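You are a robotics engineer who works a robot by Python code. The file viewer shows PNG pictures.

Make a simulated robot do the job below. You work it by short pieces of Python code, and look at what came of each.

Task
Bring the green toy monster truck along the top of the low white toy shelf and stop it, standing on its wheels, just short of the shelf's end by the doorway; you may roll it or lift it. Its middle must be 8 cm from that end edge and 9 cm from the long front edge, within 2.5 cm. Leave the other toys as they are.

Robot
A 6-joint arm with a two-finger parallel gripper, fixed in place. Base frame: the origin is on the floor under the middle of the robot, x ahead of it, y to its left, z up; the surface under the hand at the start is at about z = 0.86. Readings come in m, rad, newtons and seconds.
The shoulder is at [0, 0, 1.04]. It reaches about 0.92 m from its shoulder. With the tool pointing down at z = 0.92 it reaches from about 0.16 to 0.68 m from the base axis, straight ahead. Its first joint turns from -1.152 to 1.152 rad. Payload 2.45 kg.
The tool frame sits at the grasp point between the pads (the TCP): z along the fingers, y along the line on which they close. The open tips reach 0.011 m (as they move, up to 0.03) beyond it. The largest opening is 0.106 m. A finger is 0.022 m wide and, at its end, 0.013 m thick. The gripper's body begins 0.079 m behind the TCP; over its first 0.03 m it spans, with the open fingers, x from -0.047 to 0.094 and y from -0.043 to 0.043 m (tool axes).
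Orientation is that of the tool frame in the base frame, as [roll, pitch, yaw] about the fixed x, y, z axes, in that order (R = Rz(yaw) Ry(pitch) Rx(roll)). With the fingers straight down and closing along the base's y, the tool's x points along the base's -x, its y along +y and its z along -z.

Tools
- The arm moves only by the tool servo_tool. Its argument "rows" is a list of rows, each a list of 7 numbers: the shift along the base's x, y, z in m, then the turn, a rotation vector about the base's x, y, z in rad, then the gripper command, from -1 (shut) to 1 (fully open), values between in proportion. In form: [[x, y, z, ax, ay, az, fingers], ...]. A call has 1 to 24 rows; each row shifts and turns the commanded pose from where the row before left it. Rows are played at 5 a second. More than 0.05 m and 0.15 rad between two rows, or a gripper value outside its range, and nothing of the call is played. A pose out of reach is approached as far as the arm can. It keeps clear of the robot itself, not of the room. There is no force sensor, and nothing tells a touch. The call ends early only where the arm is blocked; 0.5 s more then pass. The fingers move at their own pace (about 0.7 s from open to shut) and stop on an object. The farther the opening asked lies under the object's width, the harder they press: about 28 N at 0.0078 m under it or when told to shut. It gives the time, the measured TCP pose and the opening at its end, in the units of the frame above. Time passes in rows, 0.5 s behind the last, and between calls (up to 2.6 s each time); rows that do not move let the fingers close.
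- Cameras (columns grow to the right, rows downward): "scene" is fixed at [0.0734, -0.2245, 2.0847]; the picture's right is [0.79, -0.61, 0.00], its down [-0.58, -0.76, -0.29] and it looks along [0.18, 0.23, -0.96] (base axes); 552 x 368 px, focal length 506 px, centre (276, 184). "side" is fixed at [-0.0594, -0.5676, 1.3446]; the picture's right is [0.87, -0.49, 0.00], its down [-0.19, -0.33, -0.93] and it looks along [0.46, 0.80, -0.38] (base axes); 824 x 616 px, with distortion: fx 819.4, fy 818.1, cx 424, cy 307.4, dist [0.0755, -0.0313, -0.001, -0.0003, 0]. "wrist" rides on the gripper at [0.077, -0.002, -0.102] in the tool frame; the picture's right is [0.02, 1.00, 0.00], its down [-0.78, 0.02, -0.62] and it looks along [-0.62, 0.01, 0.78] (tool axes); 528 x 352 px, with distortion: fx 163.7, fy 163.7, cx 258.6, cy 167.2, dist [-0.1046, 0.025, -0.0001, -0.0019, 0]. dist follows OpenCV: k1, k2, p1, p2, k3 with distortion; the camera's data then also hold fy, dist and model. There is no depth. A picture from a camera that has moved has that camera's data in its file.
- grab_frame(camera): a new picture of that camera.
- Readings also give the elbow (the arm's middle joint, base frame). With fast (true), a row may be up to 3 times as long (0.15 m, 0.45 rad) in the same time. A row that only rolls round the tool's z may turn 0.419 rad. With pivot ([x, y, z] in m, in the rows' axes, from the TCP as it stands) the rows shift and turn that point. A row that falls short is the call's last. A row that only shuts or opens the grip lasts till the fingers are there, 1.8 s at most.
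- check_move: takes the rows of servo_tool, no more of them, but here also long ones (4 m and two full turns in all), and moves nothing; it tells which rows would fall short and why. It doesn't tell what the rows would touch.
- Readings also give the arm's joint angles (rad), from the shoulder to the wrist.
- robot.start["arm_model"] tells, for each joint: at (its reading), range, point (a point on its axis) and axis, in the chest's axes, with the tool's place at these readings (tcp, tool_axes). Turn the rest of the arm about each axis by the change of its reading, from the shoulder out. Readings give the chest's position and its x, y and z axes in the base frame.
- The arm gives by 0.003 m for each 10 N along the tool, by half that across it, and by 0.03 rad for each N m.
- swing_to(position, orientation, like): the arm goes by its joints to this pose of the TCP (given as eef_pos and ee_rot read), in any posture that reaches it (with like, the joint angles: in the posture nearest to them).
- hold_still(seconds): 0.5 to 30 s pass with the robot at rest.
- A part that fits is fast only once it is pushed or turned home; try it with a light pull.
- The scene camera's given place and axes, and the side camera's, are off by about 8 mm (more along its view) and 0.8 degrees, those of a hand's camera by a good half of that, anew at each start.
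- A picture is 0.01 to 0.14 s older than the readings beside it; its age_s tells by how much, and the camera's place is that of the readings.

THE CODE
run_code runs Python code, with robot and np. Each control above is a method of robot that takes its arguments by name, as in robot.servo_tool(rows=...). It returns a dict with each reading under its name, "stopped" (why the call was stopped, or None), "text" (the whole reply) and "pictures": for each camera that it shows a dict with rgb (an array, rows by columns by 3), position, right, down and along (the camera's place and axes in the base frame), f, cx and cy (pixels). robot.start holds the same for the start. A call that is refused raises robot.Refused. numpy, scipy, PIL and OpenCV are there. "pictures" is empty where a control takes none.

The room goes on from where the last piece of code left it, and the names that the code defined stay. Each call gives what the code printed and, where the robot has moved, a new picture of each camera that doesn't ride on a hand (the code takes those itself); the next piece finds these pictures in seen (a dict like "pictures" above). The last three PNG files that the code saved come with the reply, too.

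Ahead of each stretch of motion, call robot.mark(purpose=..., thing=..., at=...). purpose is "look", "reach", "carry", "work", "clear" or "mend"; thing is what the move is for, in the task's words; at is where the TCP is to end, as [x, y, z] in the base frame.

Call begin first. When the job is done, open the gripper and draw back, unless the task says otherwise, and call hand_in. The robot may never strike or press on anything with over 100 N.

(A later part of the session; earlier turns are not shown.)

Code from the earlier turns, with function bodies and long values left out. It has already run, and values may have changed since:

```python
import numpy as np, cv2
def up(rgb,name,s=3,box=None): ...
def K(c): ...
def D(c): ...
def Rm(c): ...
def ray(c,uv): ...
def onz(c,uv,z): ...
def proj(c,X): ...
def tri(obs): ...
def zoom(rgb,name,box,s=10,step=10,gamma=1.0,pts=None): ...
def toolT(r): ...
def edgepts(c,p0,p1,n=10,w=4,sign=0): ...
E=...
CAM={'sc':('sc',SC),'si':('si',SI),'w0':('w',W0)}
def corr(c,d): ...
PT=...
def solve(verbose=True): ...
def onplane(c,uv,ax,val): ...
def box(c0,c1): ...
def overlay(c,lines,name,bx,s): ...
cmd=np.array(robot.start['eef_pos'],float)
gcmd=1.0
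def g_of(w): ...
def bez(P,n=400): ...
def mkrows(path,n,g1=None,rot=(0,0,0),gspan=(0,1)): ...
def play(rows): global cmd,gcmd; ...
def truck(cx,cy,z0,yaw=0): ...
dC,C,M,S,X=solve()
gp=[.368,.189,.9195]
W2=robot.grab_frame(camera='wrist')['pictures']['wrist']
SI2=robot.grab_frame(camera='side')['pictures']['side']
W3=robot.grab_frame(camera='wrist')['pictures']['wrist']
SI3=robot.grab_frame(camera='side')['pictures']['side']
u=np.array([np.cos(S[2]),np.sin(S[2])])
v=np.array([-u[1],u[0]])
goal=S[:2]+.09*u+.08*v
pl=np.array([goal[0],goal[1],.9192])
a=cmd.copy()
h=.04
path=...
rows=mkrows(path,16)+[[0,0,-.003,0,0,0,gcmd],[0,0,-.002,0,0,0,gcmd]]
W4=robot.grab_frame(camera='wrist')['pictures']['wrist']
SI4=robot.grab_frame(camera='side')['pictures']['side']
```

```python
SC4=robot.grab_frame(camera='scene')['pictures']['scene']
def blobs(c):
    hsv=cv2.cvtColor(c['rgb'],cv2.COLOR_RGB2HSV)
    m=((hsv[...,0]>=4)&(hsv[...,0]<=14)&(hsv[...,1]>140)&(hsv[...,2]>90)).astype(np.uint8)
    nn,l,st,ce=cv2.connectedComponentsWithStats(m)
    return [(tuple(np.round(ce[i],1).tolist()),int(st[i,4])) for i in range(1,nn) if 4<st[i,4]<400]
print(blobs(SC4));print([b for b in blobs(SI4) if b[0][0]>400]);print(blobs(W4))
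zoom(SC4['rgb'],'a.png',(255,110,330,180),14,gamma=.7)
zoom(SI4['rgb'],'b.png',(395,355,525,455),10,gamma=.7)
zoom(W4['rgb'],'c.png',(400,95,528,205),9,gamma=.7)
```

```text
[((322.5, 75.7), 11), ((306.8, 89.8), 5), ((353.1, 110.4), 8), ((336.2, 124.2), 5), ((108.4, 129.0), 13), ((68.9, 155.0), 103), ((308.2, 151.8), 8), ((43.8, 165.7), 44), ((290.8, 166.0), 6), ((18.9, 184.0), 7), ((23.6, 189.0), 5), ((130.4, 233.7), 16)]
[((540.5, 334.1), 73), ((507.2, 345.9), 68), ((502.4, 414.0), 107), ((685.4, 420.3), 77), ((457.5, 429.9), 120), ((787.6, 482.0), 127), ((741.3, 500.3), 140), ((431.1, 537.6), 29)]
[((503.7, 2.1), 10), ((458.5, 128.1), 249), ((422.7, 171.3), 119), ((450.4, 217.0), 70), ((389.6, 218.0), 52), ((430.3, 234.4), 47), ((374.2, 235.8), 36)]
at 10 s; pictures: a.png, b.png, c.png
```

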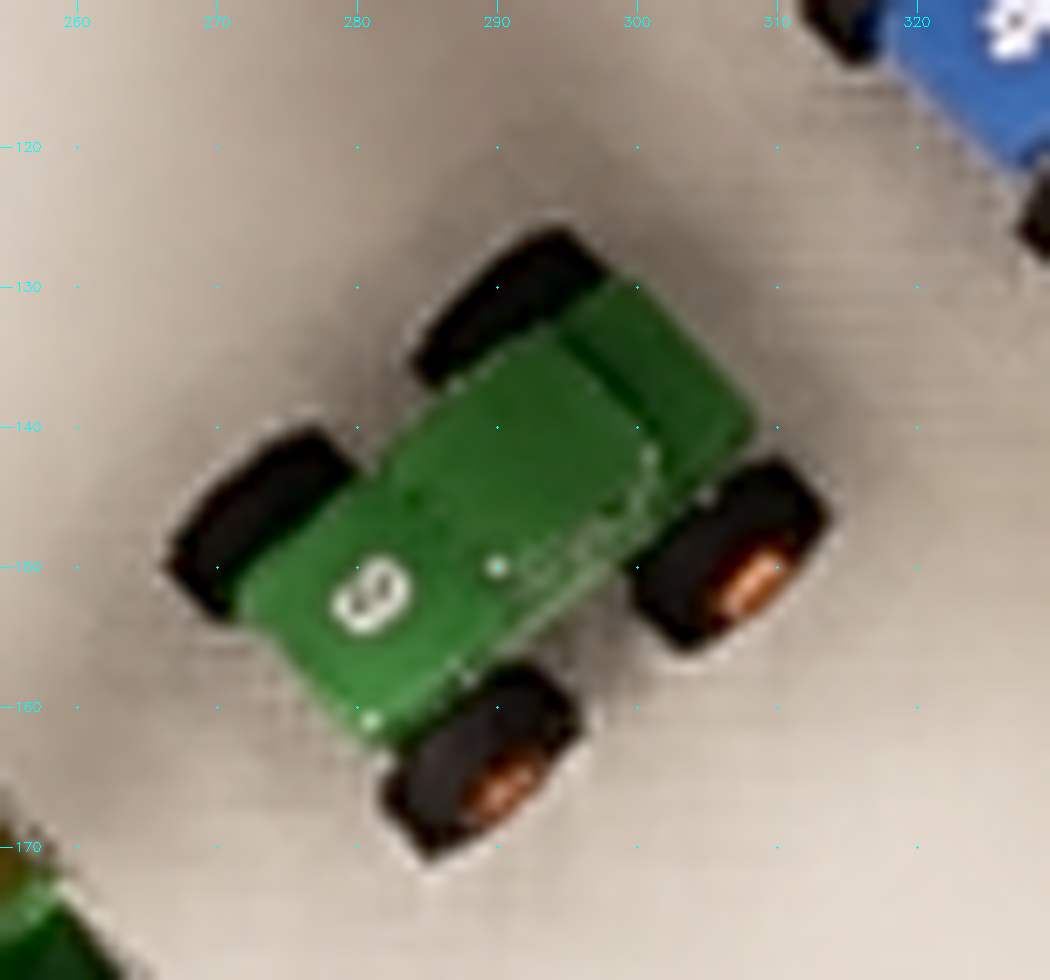

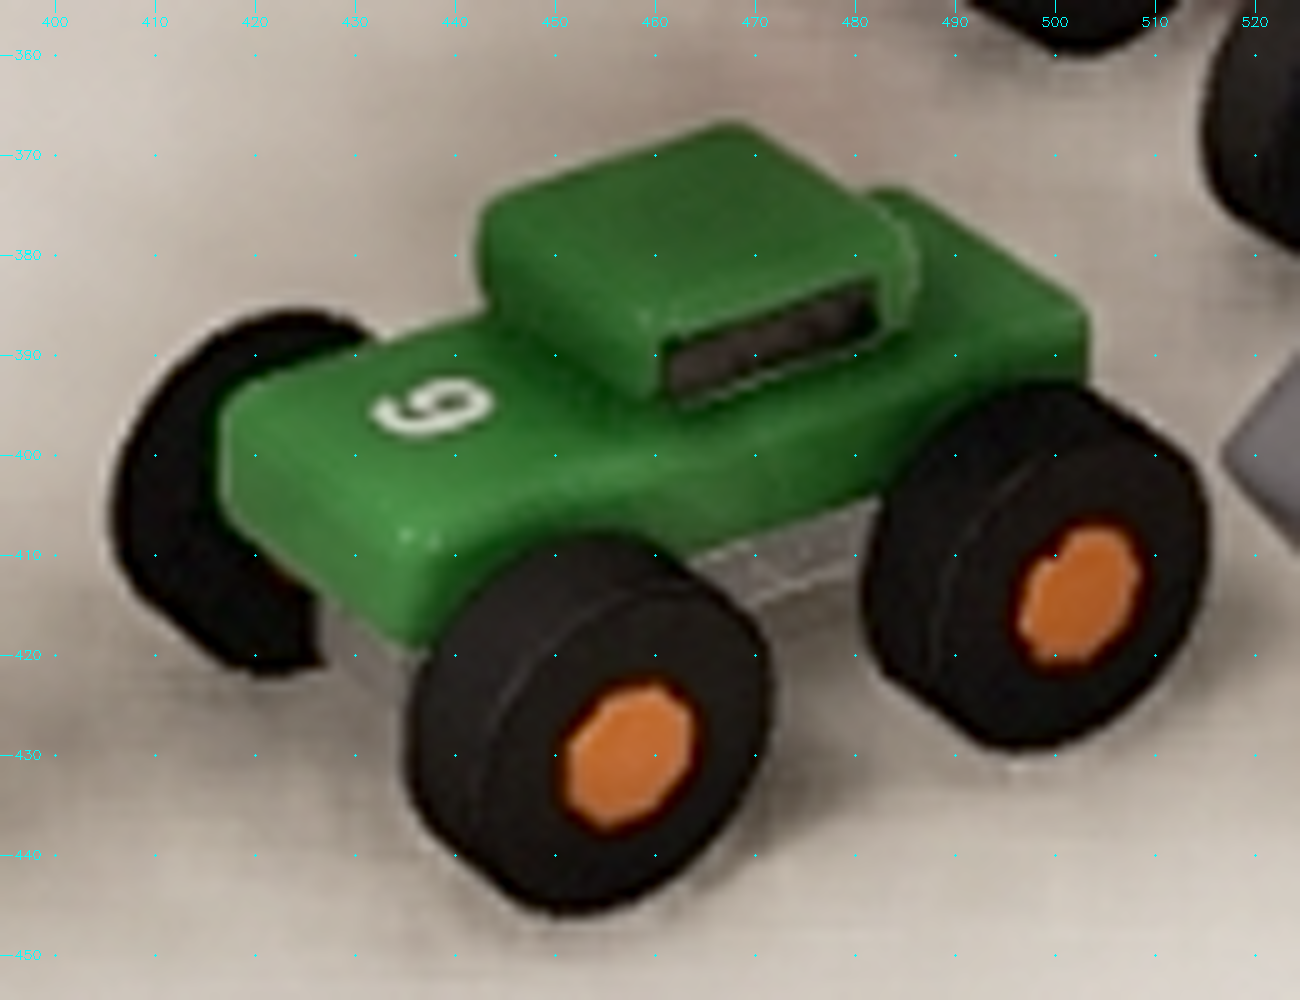

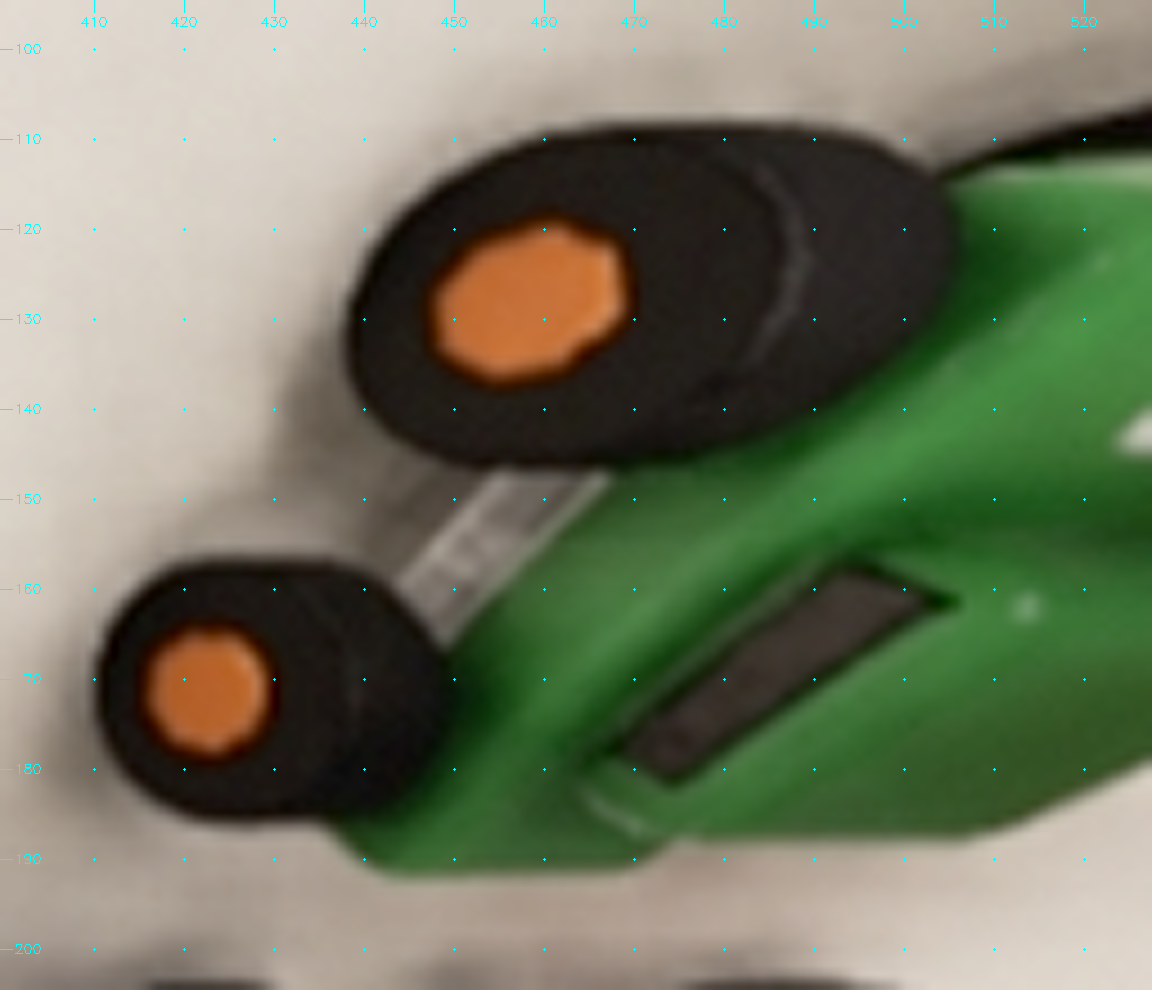

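```python
CAM['w4']=('w',W4);CAM['w2']=('w',W2)
PT['g6']['w2']=(264.5,119.2);PT['r6']['w2']=(293.3,234.5)
PT['nF']={'sc':(290.5,166),'si':(457.5,429.9),'w4':(458.3,128.1)}
PT['nR']={'sc':(308.2,151.5),'si':(502.4,414),'w4':(422.7,171.3)}
PT['n6']={'sc':(281,152),'si':(438,395.1)}
PT['rF']['w4']=(450.4,217);PT['bF']['w4']=(389.6,218);PT['bR']['w4']=(374.2,235.8);PT['p4']['w4']=(266.2,233.7)
E['front'].append(('w4',edgepts(W4,(200,26),(300,31),5)))
E['end'].append(('w4',edgepts(W4,(169,32),(199,170),6)))
dC,C,M,S,X=solve()
d=X['nR']-X['nF'];yaw=np.arctan2(d[1],d[0]);ux=np.array([np.cos(yaw),np.sin(yaw),0]);uy=np.array([-ux[1],ux[0],0])
d0=X['gR']-X['gF'];yaw0=np.arctan2(d0[1],d0[0]);hw=(X['g6']-X['gF'])@[-np.sin(yaw0),np.cos(yaw0),0]
ctr=(X['nF']+X['nR'])/2+hw*uy;print(yaw,yaw0,hw,ctr,X['n6']+.03*ux)
T=truck(ctr[0],ctr[1],ctr[2]-.019,yaw)
overlay(corr(SI4,dC['si']),T,'b.png',(395,355,525,455),9);overlay(C['w4'],T,'c.png',(400,95,528,205),8)
```

```text
cornF sc [0.3 1. ]
cornF w0 [0.9 0. ]
front sc [-1.3 -1.4 -1.5 -1.4]
front sc [-1.  -1.2 -1.2 -1.2]
front sc [-0.6 -0.7 -0.5]
front w0 [-0.  -0.1  0.4  0.4  0.   0.8  0.9  0.9]
front w0 [1.2 1.3 1.4 1.2]
front si [2.6 1.4]
front w4 [-0.3  0.1  0.1  0.3  0.1]
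end sc [-0.6 -0.4 -1.  -0.5 -0.8]
end sc [0.5 0.3 0.4 0.4 0.3]
end w0 [ 0.2 -0.1 -0.2 -0.3 -0.1 -1.1]
end si [ 0.4  0.3  0.  -0.1 -0.2 -0.3]
end w4 [0.8 0.8 0.7 0.3 0.1 0. ]
cost 20.1438859167709
sc [ 2.3 -2.   5.8] [ 0.61 -0.14 -0.27]
si [ 0.   0.9 10.5] [ 1.05 -0.57 -0.61]
w [-4.3  1.1 -0.8] [ 0.22 -0.54  0.06]
{'lo': array([ 0.01219632,  0.06535732, -0.02023201]), 'up': array([ 0.01230125,  0.06606916, -0.05233294]), 'tn': array([0.01066143, 0.05362409, 0.01092413]), 'tf': array([-0.01066143,  0.05362409,  0.01092413])}
shelf [ 0.28174746 -0.22041762  0.00333684  0.85733226]
gF [0.3368 0.1518 0.8789]
gR [0.3969 0.152  0.8789]
g6 [0.3373 0.1891 0.9033]
rF [0.5135 0.2046 0.8786]
rR [0.5725 0.2112 0.8786]
r6 [0.5091 0.241  0.9024]
bF [0.5123 0.0821 0.878 ]
bR [0.5718 0.0858 0.878 ]
b4 [0.509  0.1173 0.9025]
y6 [ 0.5093 -0.0051  0.9023]
yF [ 0.5087 -0.043   0.8793]
yR [ 0.5679 -0.0423  0.8793]
p4 [ 0.5088 -0.1292  0.9025]
cornB [ 0.6393 -0.2191  0.8571]
cornF [ 0.279  -0.2178  0.8581]
loM [0.3544 0.1428 0.9772]
loP [0.3545 0.2318 0.9781]
upM [0.3542 0.1422 1.0092]
upP [0.3549 0.2331 1.0094]
nF [0.3492 0.0655 0.8795]
nR [0.4092 0.0685 0.8789]
n6 [0.3483 0.1031 0.9034]
0.0498384456449447 0.0033694310713189026 0.037254864466230886 [0.37734462 0.10417001 0.87921753] [0.37827926 0.1045971  0.90336083]
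at 10 s; pictures: b.png, c.png
```

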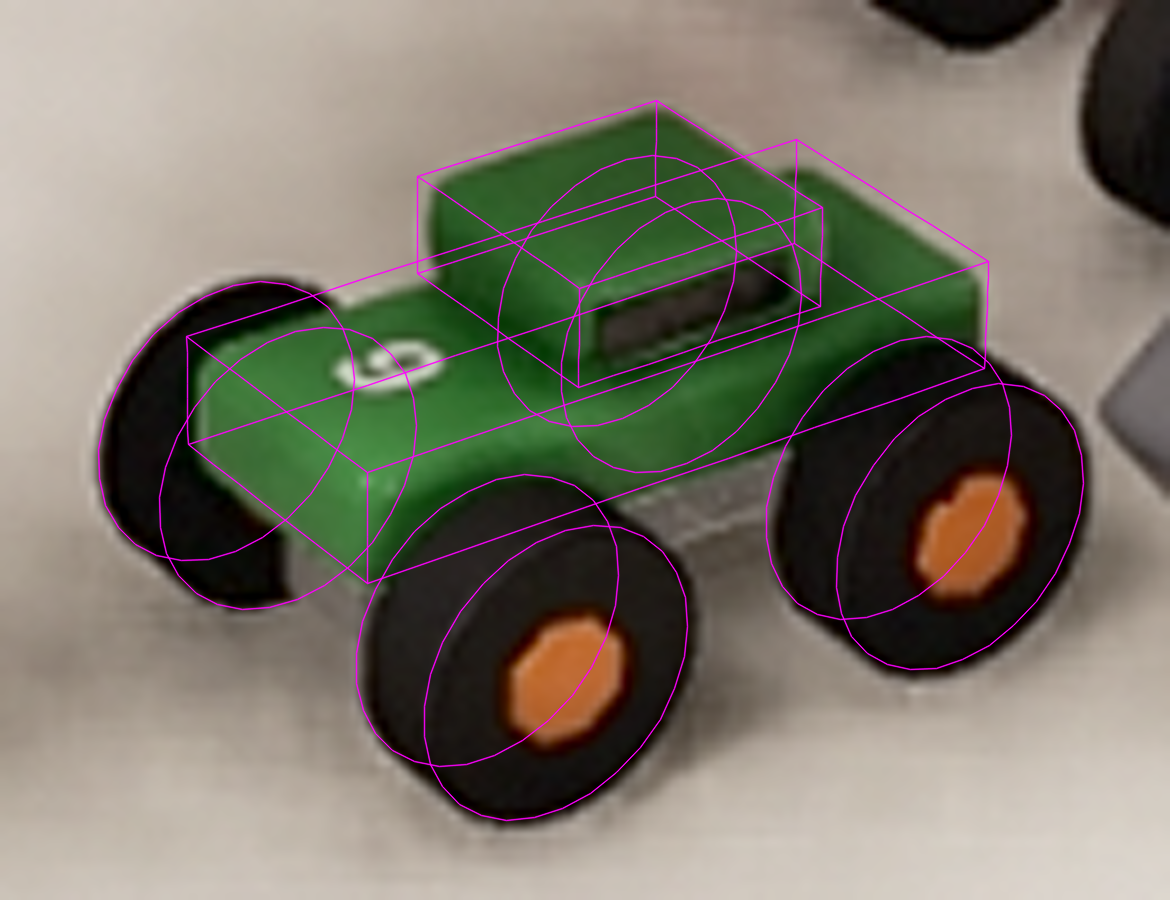

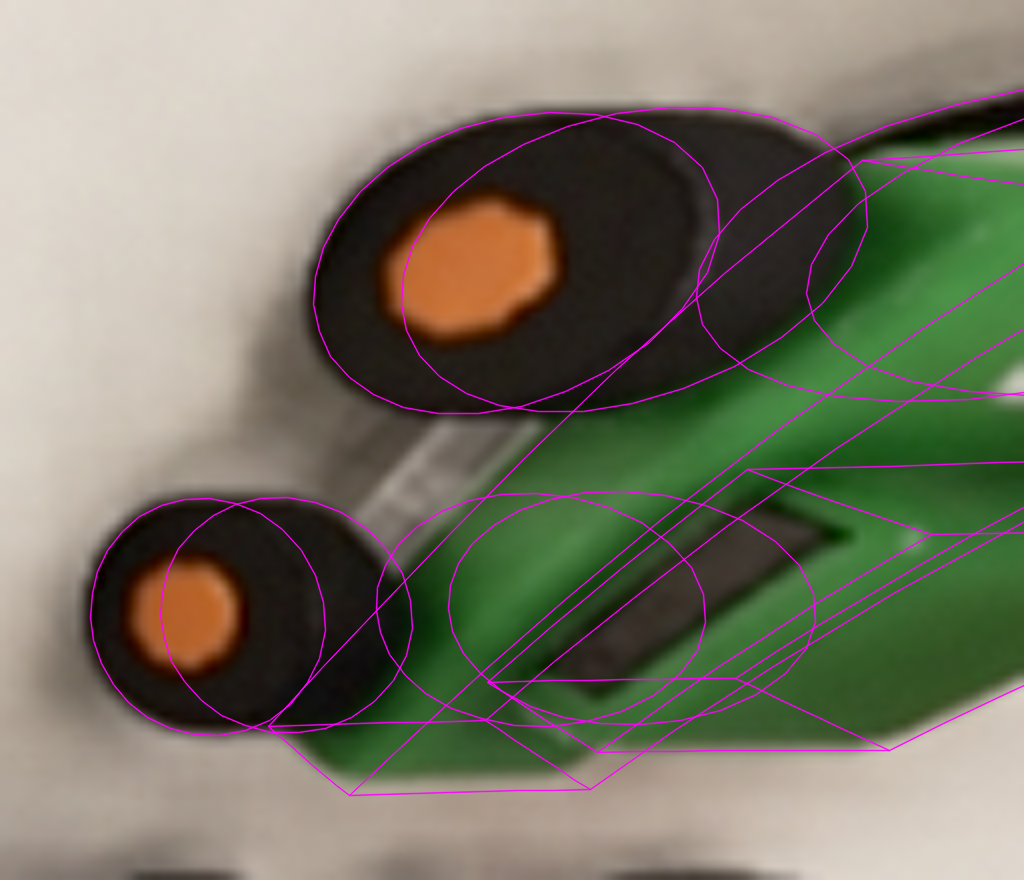

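```python
gp=np.array([.3783,.1048,.9182])
robot.mark(purpose='mend',thing='green toy monster truck',at=gp.tolist())
a=cmd.copy(); top=gp+[0,0,.035]
path=np.vstack([bez([a,a+[0,.03,.05],gp+[0,-.10,.065],gp+[0,-.04,.062]]),bez([gp+[0,-.04,.062],gp+[0,-.01,.060],gp+[0,0,.055],top])])
rowsA=mkrows(np.vstack([path,bez([top,gp])]),15,g_of(.064),gspan=(.05,.5))
for i in range(9): rowsA[i][5]=.043/9
print((a+np.cumsum(np.array(rowsA)[:,:3],0)).round(3))
r5=play(rowsA)
W5=robot.grab_frame(camera='wrist')['pictures']['wrist']
SI5=robot.grab_frame(camera='side')['pictures']['side']
zoom(W5['rgb'],'b.png',(170,60,360,240),6,gamma=.8)
zoom(SI5['rgb'],'c.png',(385,295,535,455),7,gamma=.8)
```

```text
[[ 0.372 -0.136  0.926]
 [ 0.372 -0.128  0.935]
 [ 0.373 -0.114  0.945]
 [ 0.373 -0.094  0.955]
 [ 0.374 -0.071  0.964]
 [ 0.375 -0.044  0.971]
 [ 0.376 -0.016  0.976]
 [ 0.377  0.014  0.979]
 [ 0.378  0.043  0.981]
 [ 0.378  0.071  0.98 ]
 [ 0.378  0.095  0.974]
 [ 0.378  0.105  0.956]
 [ 0.378  0.105  0.939]
 [ 0.378  0.105  0.926]
 [ 0.378  0.105  0.918]]
None [0.3776, 0.1038, 0.9183] [-3.138, -0.001, -3.094] 0.0645 cmd [0.3783 0.1048 0.9182]
at 13 s; pictures: scene, side, b.png, c.png
```

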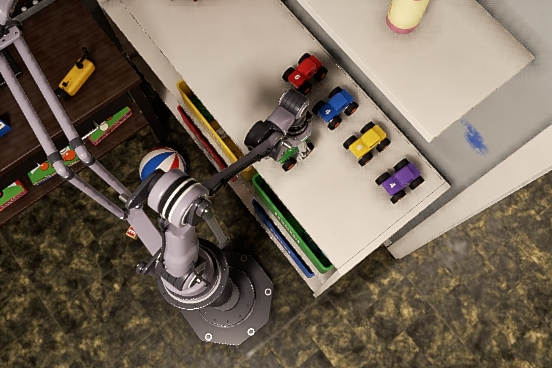

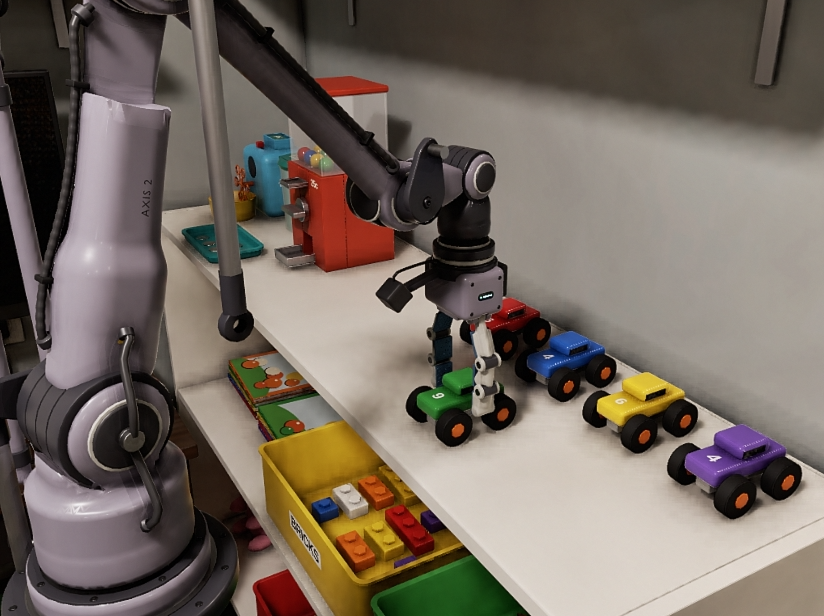

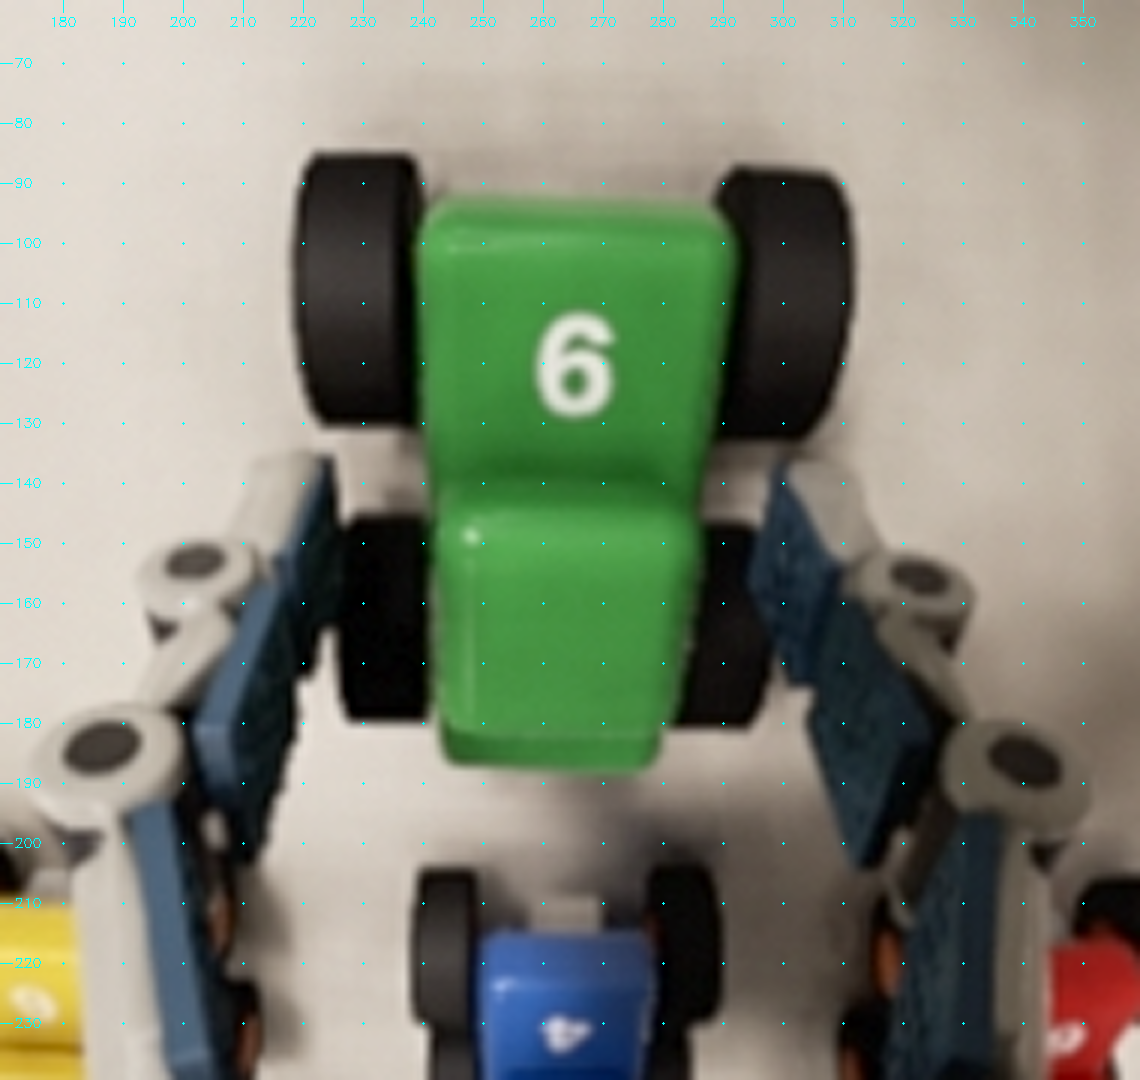

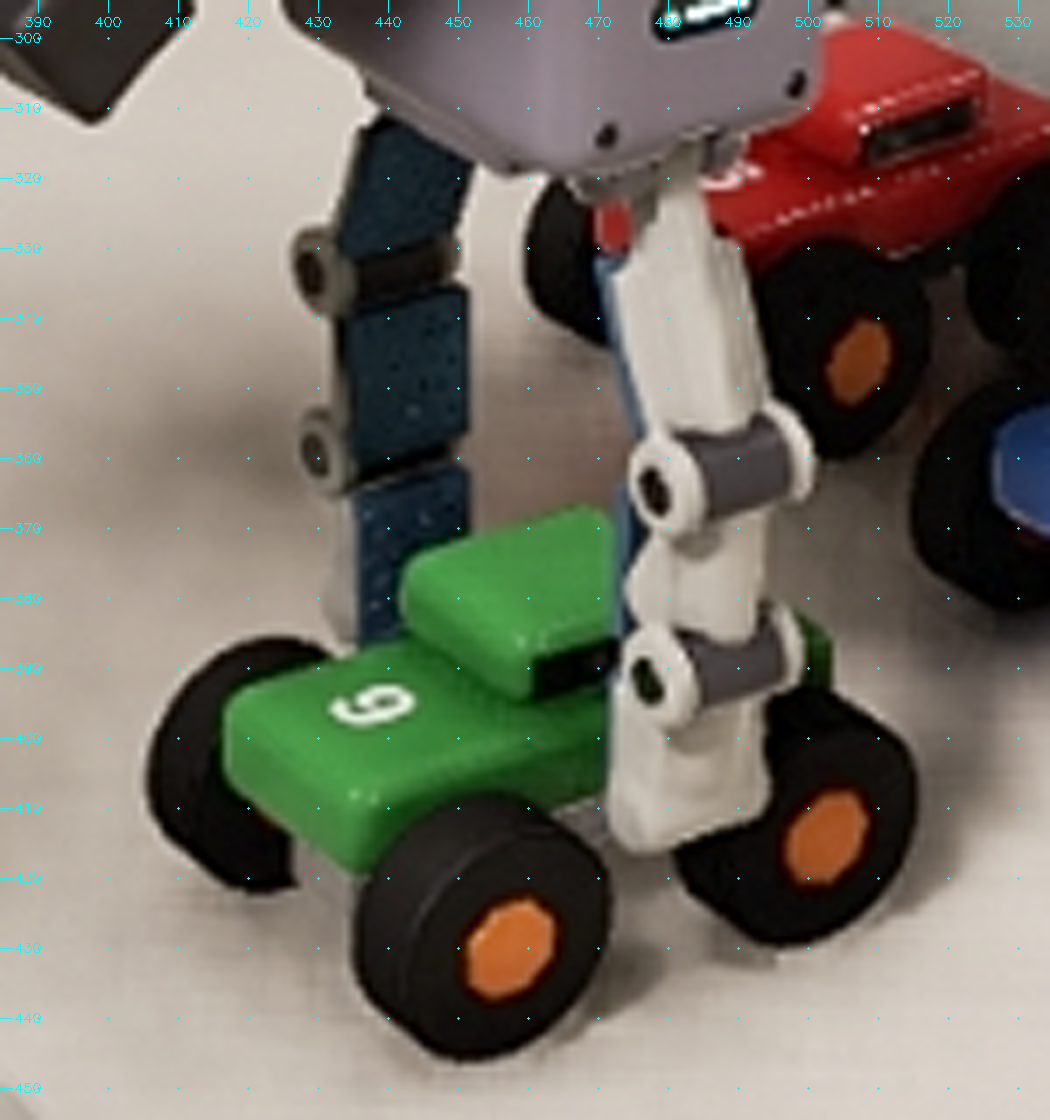

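```python
robot.mark(purpose='mend',thing='green toy monster truck',at=(cmd+[0,.0005,-.0015]).tolist())
r6=play([[0,.0005,-.0015,0,0,0,g_of(.048)],[0,0,0,0,0,0,g_of(.037)],[0,0,0,0,0,0,-1]])
W6=robot.grab_frame(camera='wrist')['pictures']['wrist']
zoom(W6['rgb'],'a.png',(170,60,360,240),6,gamma=.8)
if .034<r6['finger_gap']<.045:
    robot.mark(purpose='carry',thing='green toy monster truck',at=(cmd+[0,-.006,.011]).tolist())
    r7=play([[0,0,.004,0,0,0,-1],[0,-.002,.004,0,0,0,-1],[0,-.004,.003,0,0,0,-1]])
    W7=robot.grab_frame(camera='wrist')['pictures']['wrist']
    SI7=robot.grab_frame(camera='side')['pictures']['side']
    zoom(W7['rgb'],'b.png',(170,60,360,240),6,gamma=.8)
    zoom(SI7['rgb'],'c.png',(385,295,535,455),7,gamma=.8)
```

```text
None [0.378, 0.104, 0.9179] [-3.139, -0.001, -3.094] 0.0397 cmd [0.3783 0.1053 0.9167]
None [0.3778, 0.0983, 0.9275] [-3.139, -0.001, -3.094] 0.0397 cmd [0.3783 0.0993 0.9277]
at 15 s; pictures: scene, side, a.png, b.png, c.png
```

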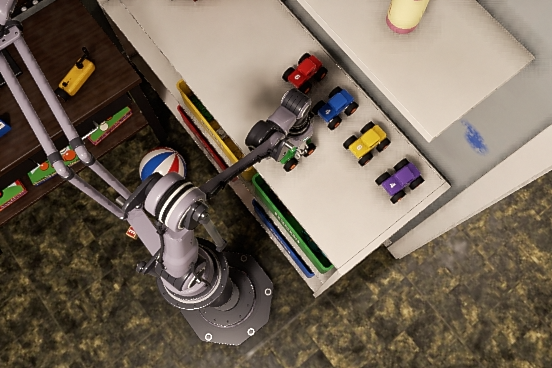

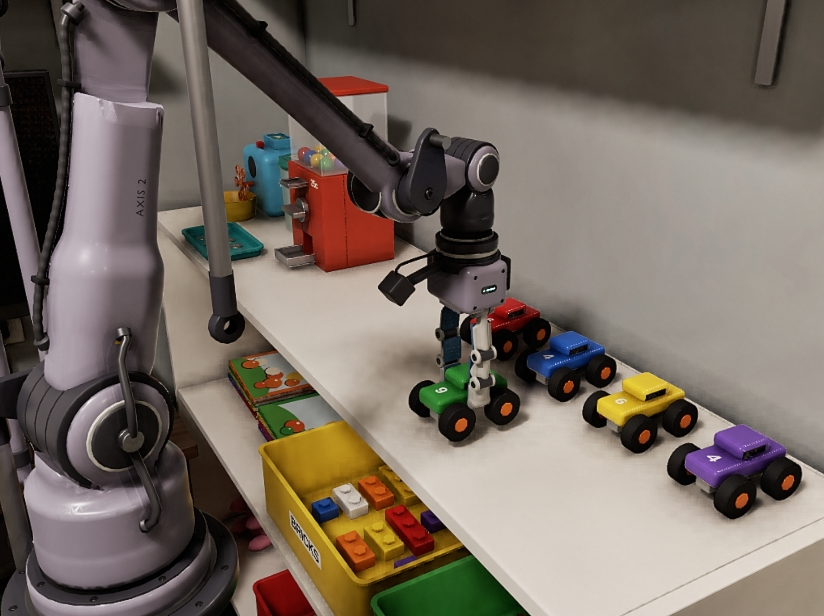

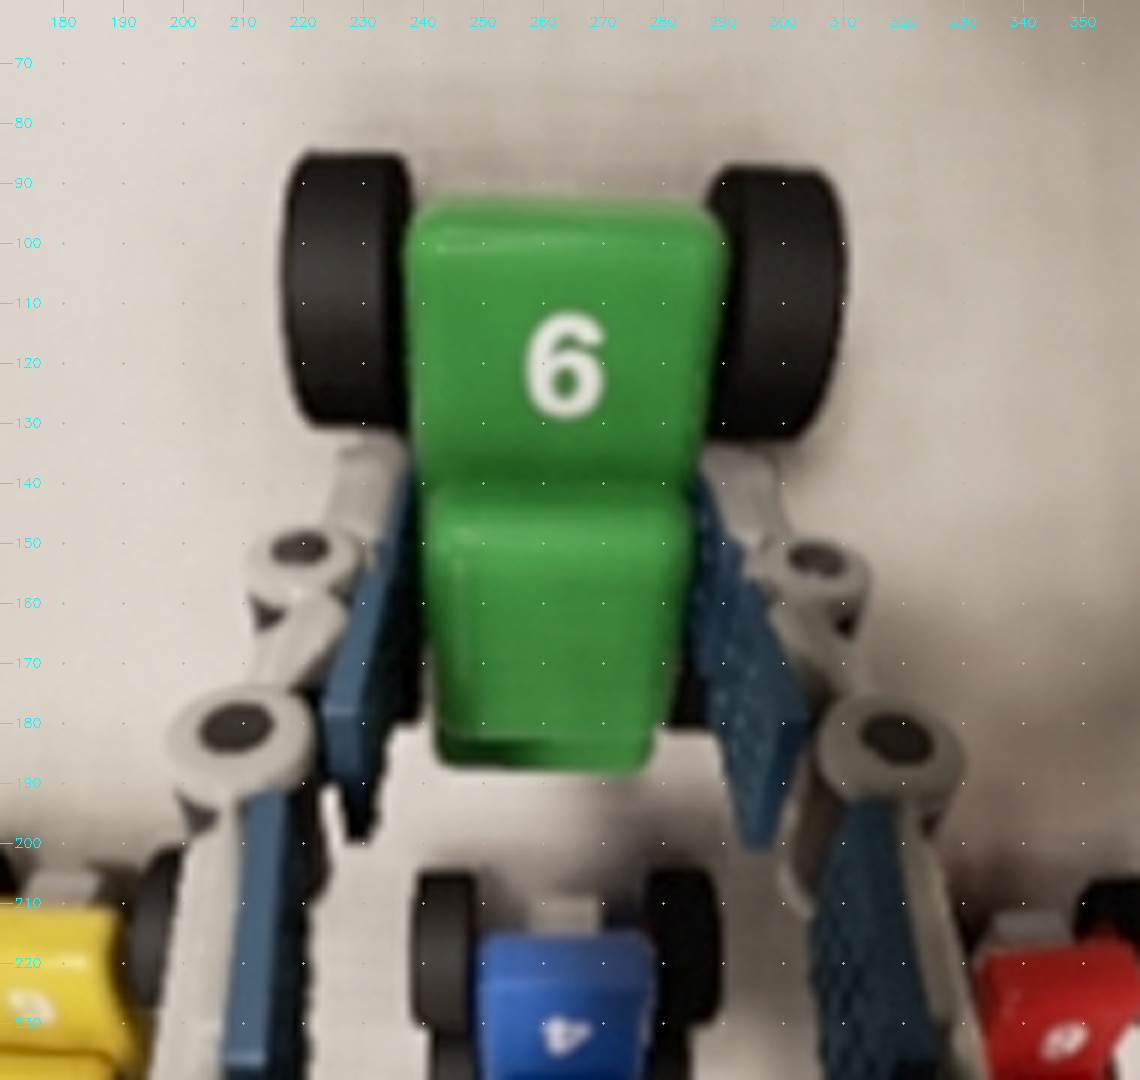

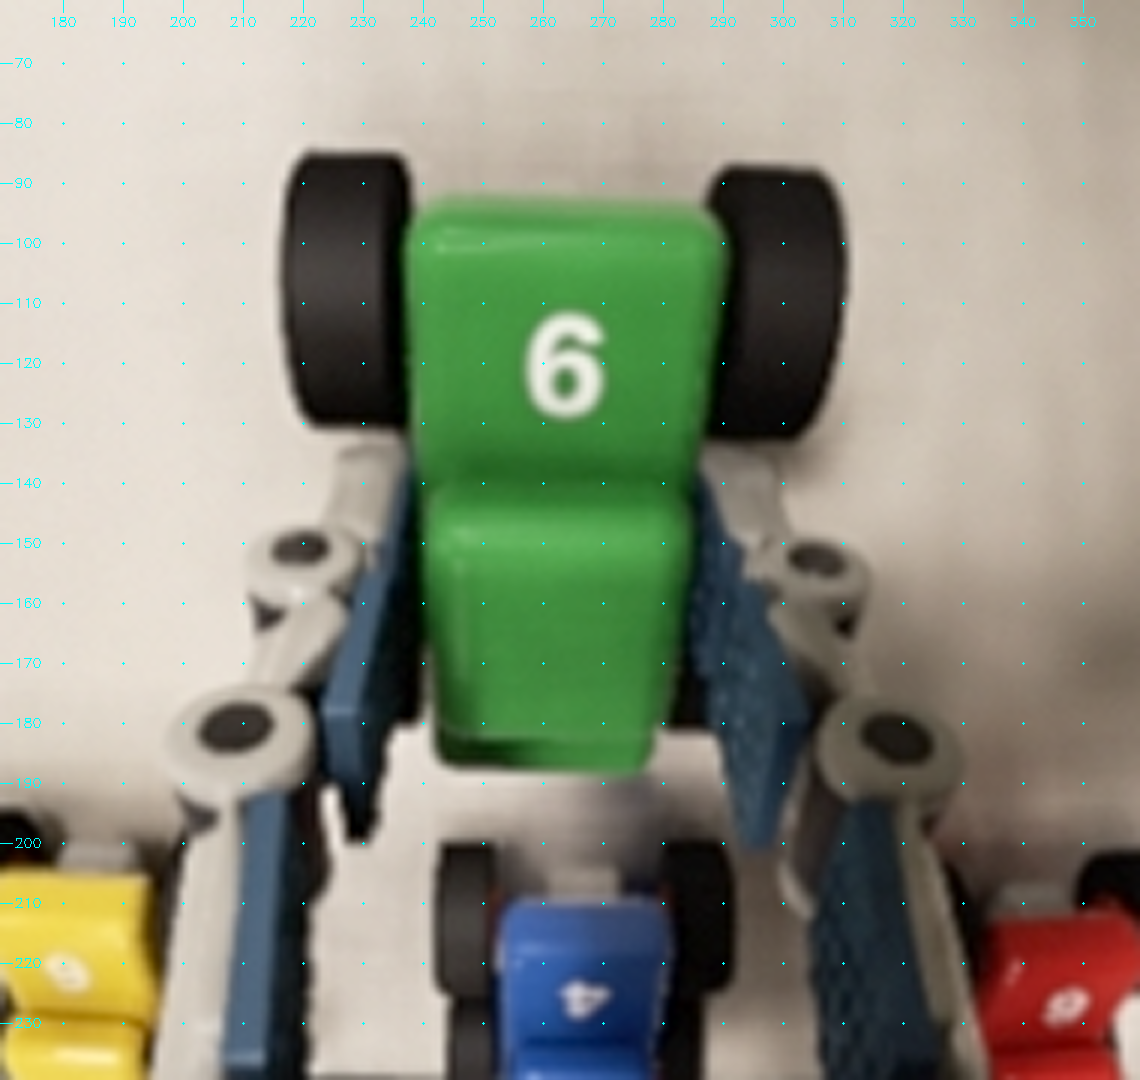

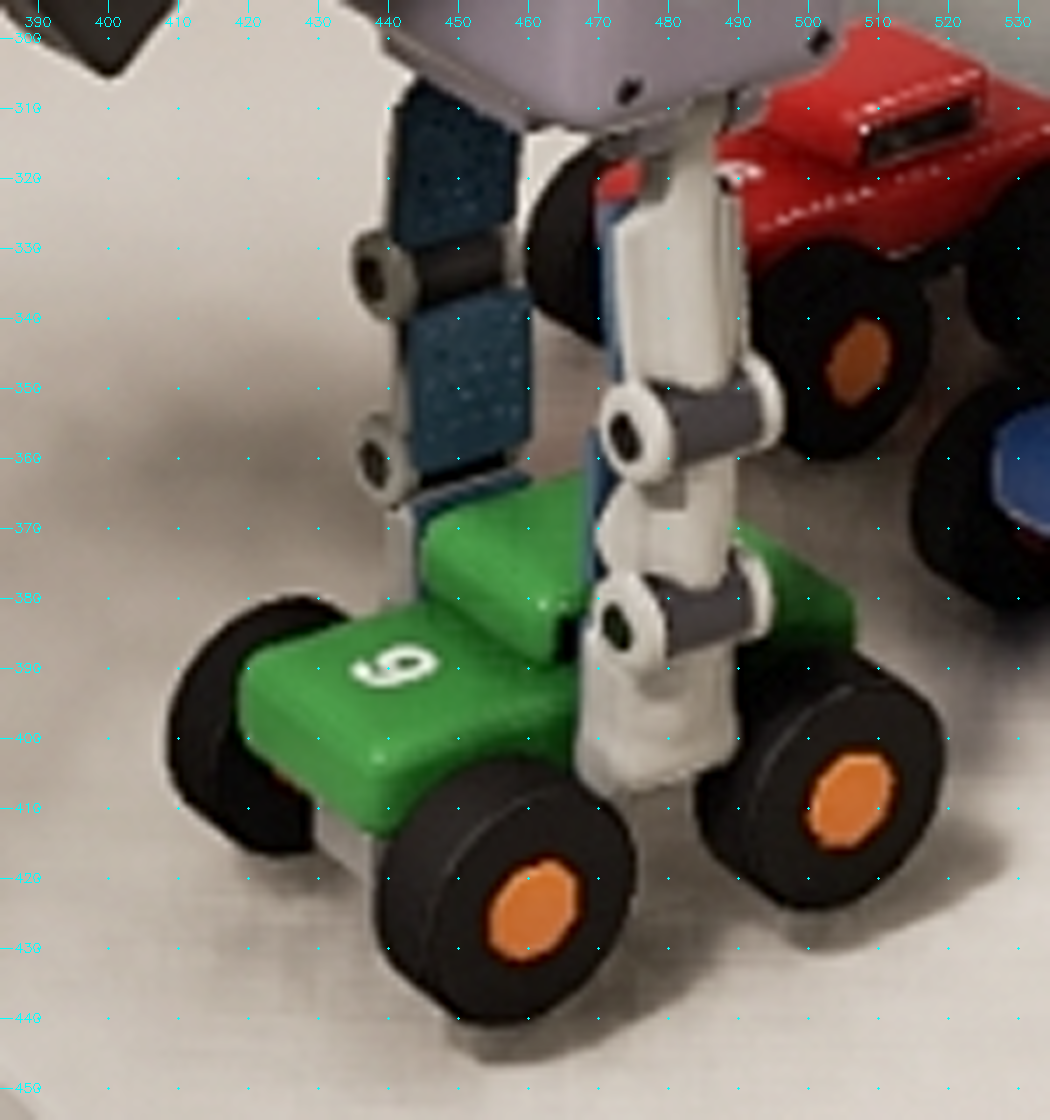

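```python
u=np.array([np.cos(S[2]),np.sin(S[2])]);v=np.array([-u[1],u[0]])
goal=S[:2]+.09*u+.08*v; print(goal)
pl=np.array([goal[0]+.0007,goal[1]+.0005,.9182])
robot.mark(purpose='carry',thing='green toy monster truck',at=pl.tolist())
a=cmd.copy(); h=a[2]-pl[2]
path=np.vstack([bez([a,pl+[0,.02,h]]),bez([pl+[0,.02,h],pl+[0,0,h],pl+[0,0,.005]])])
rows=mkrows(path,14,rot=(0,0,-.045))+[[0,0,-.003,0,0,0,-1],[0,0,-.002,0,0,0,-1]]
r8=play(rows)
W8=robot.grab_frame(camera='wrist')['pictures']['wrist']
SI8=robot.grab_frame(camera='side')['pictures']['side']
zoom(W8['rgb'],'a.png',(170,60,360,240),6,gamma=.8)
overlay(corr(SI8,dC['si']),truck(goal[0],goal[1],.860,.005),'c.png',(500,420,720,616),5)
```

```text
[ 0.37148001 -0.14011775]
None [0.3704, -0.1388, 0.9176] [-3.141, -0.002, -3.134] 0.0397 cmd [ 0.3722 -0.1396  0.9182]
at 18 s; pictures: scene, side, a.png, c.png
```

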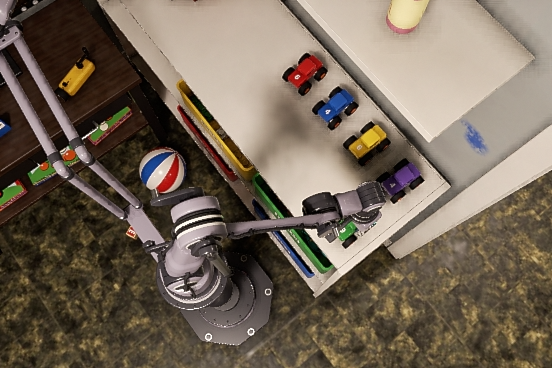

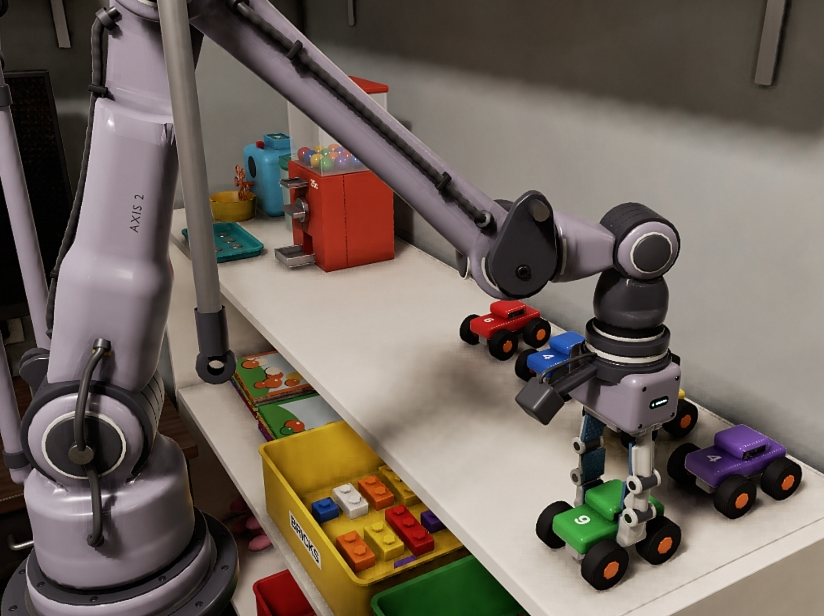

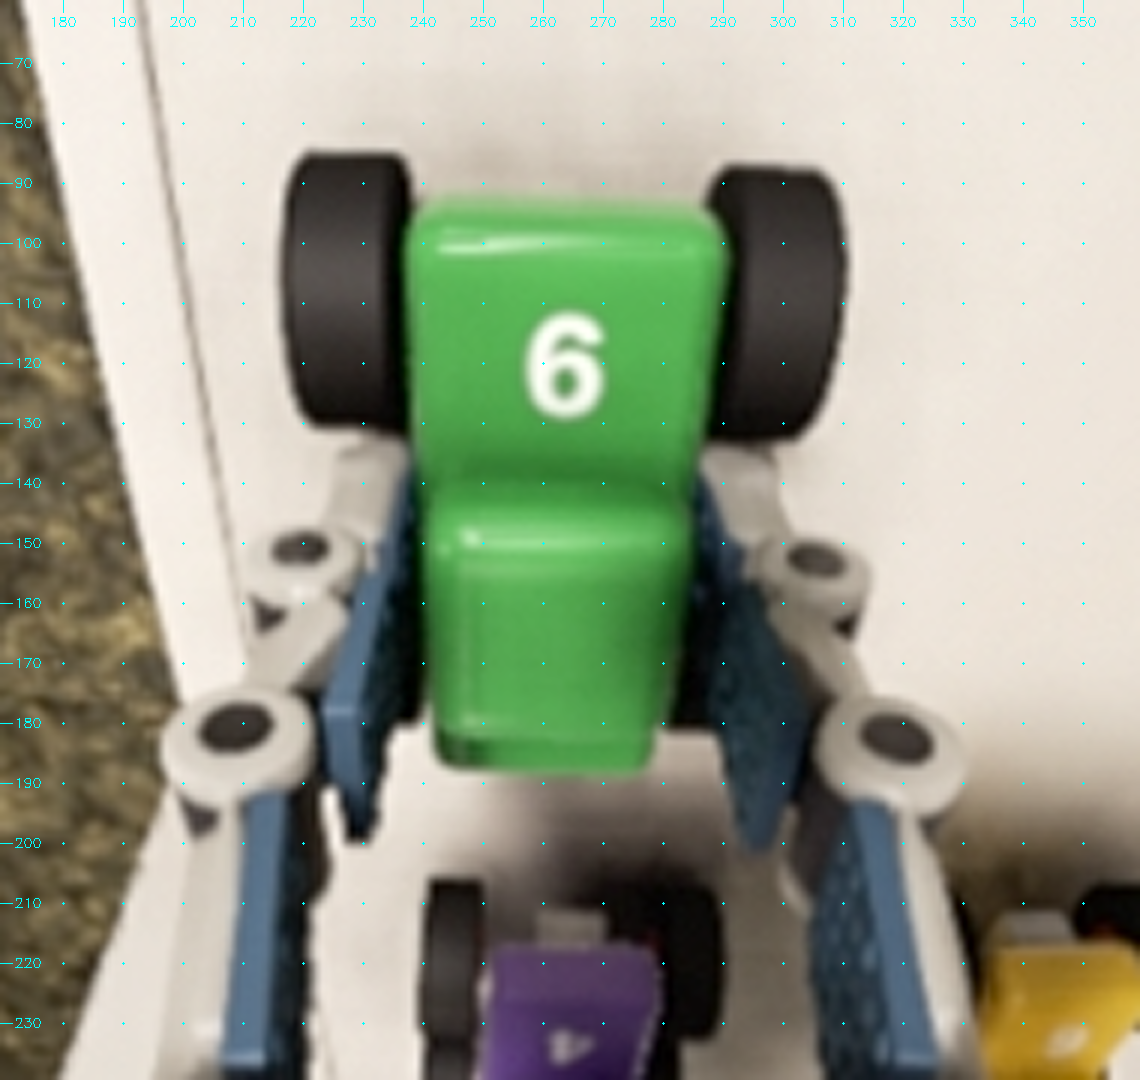

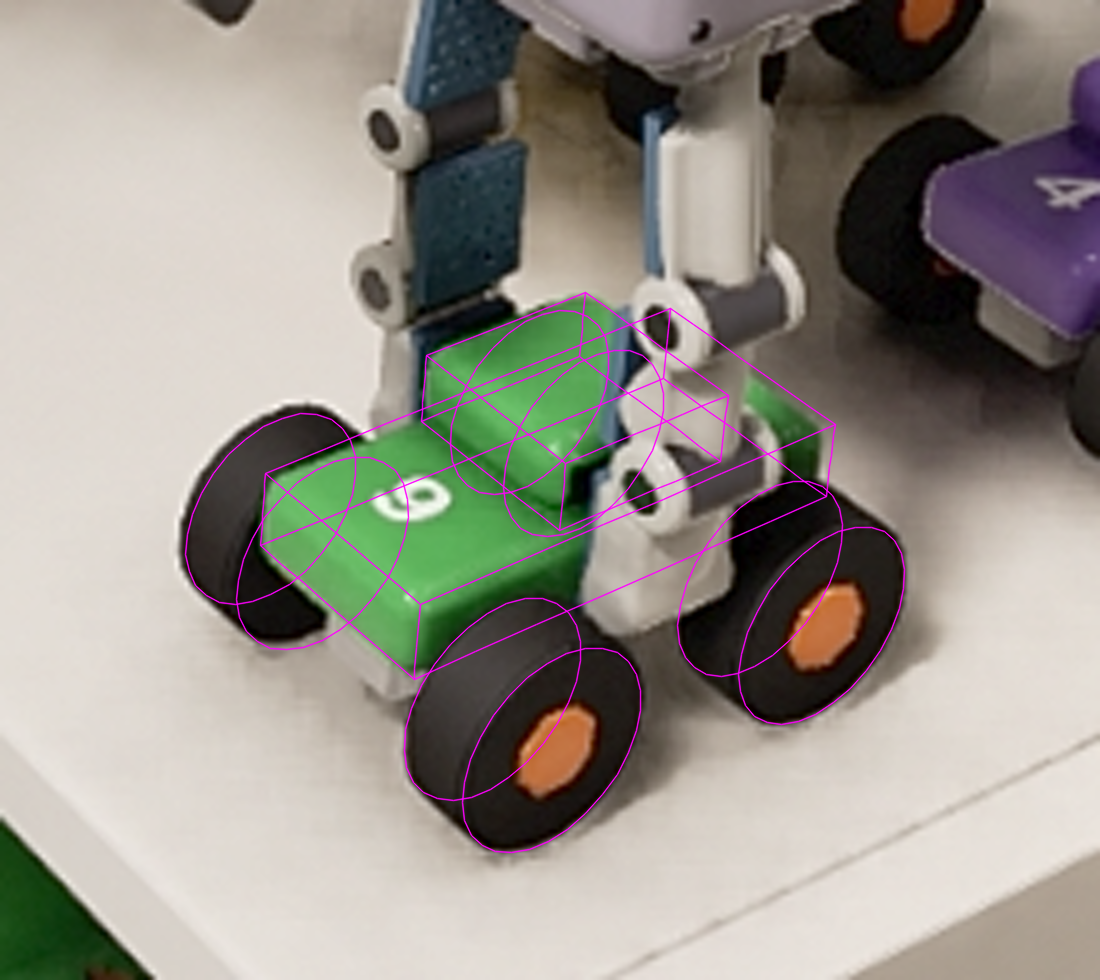

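```python
end=cmd+[-.015,0,.135]
robot.mark(purpose='clear',thing='green toy monster truck',at=end.tolist())
rows=[[0,0,0,0,0,0,g_of(.046)],[0,0,0,0,0,0,g_of(.064)]]
gcmd=g_of(.064)
rows+=mkrows(bez([cmd,cmd+[0,0,.06],cmd+[0,0,.10],end]),8,1.0,gspan=(.3,.9))
r9=play(rows)
W9=robot.grab_frame(camera='wrist')['pictures']['wrist']
SI9=robot.grab_frame(camera='side')['pictures']['side']
SC9=robot.grab_frame(camera='scene')['pictures']['scene']
print([b for b in blobs(SI9) if b[0][0]>400]);print([b for b in blobs(SI8) if b[0][0]>400])
zoom(W9['rgb'],'a.png',(180,10,380,220),5,gamma=.8)
overlay(corr(SI9,dC['si']),truck(goal[0],goal[1],.860,.005),'c.png',(500,420,720,616),5)
```

```text
None [0.3555, -0.1411, 1.0542] [-3.141, -0.002, -3.134] 0.1061 cmd [ 0.3572 -0.1396  1.0532]
[((540.5, 334.0), 72), ((507.1, 346.1), 73), ((605.4, 372.7), 70), ((568.3, 386.1), 83), ((685.3, 420.9), 74), ((644.3, 436.1), 96), ((787.5, 482.1), 125), ((741.3, 500.4), 127), ((664.4, 545.5), 160), ((610.4, 570.4), 178)]
[((540.5, 334.1), 73), ((507.3, 345.8), 67), ((685.5, 420.2), 74), ((787.5, 482.1), 128), ((741.3, 500.3), 141), ((431.0, 537.1), 27), ((664.7, 544.8), 165), ((610.9, 569.4), 180)]
at 21 s; pictures: scene, side, a.png, c.png
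```

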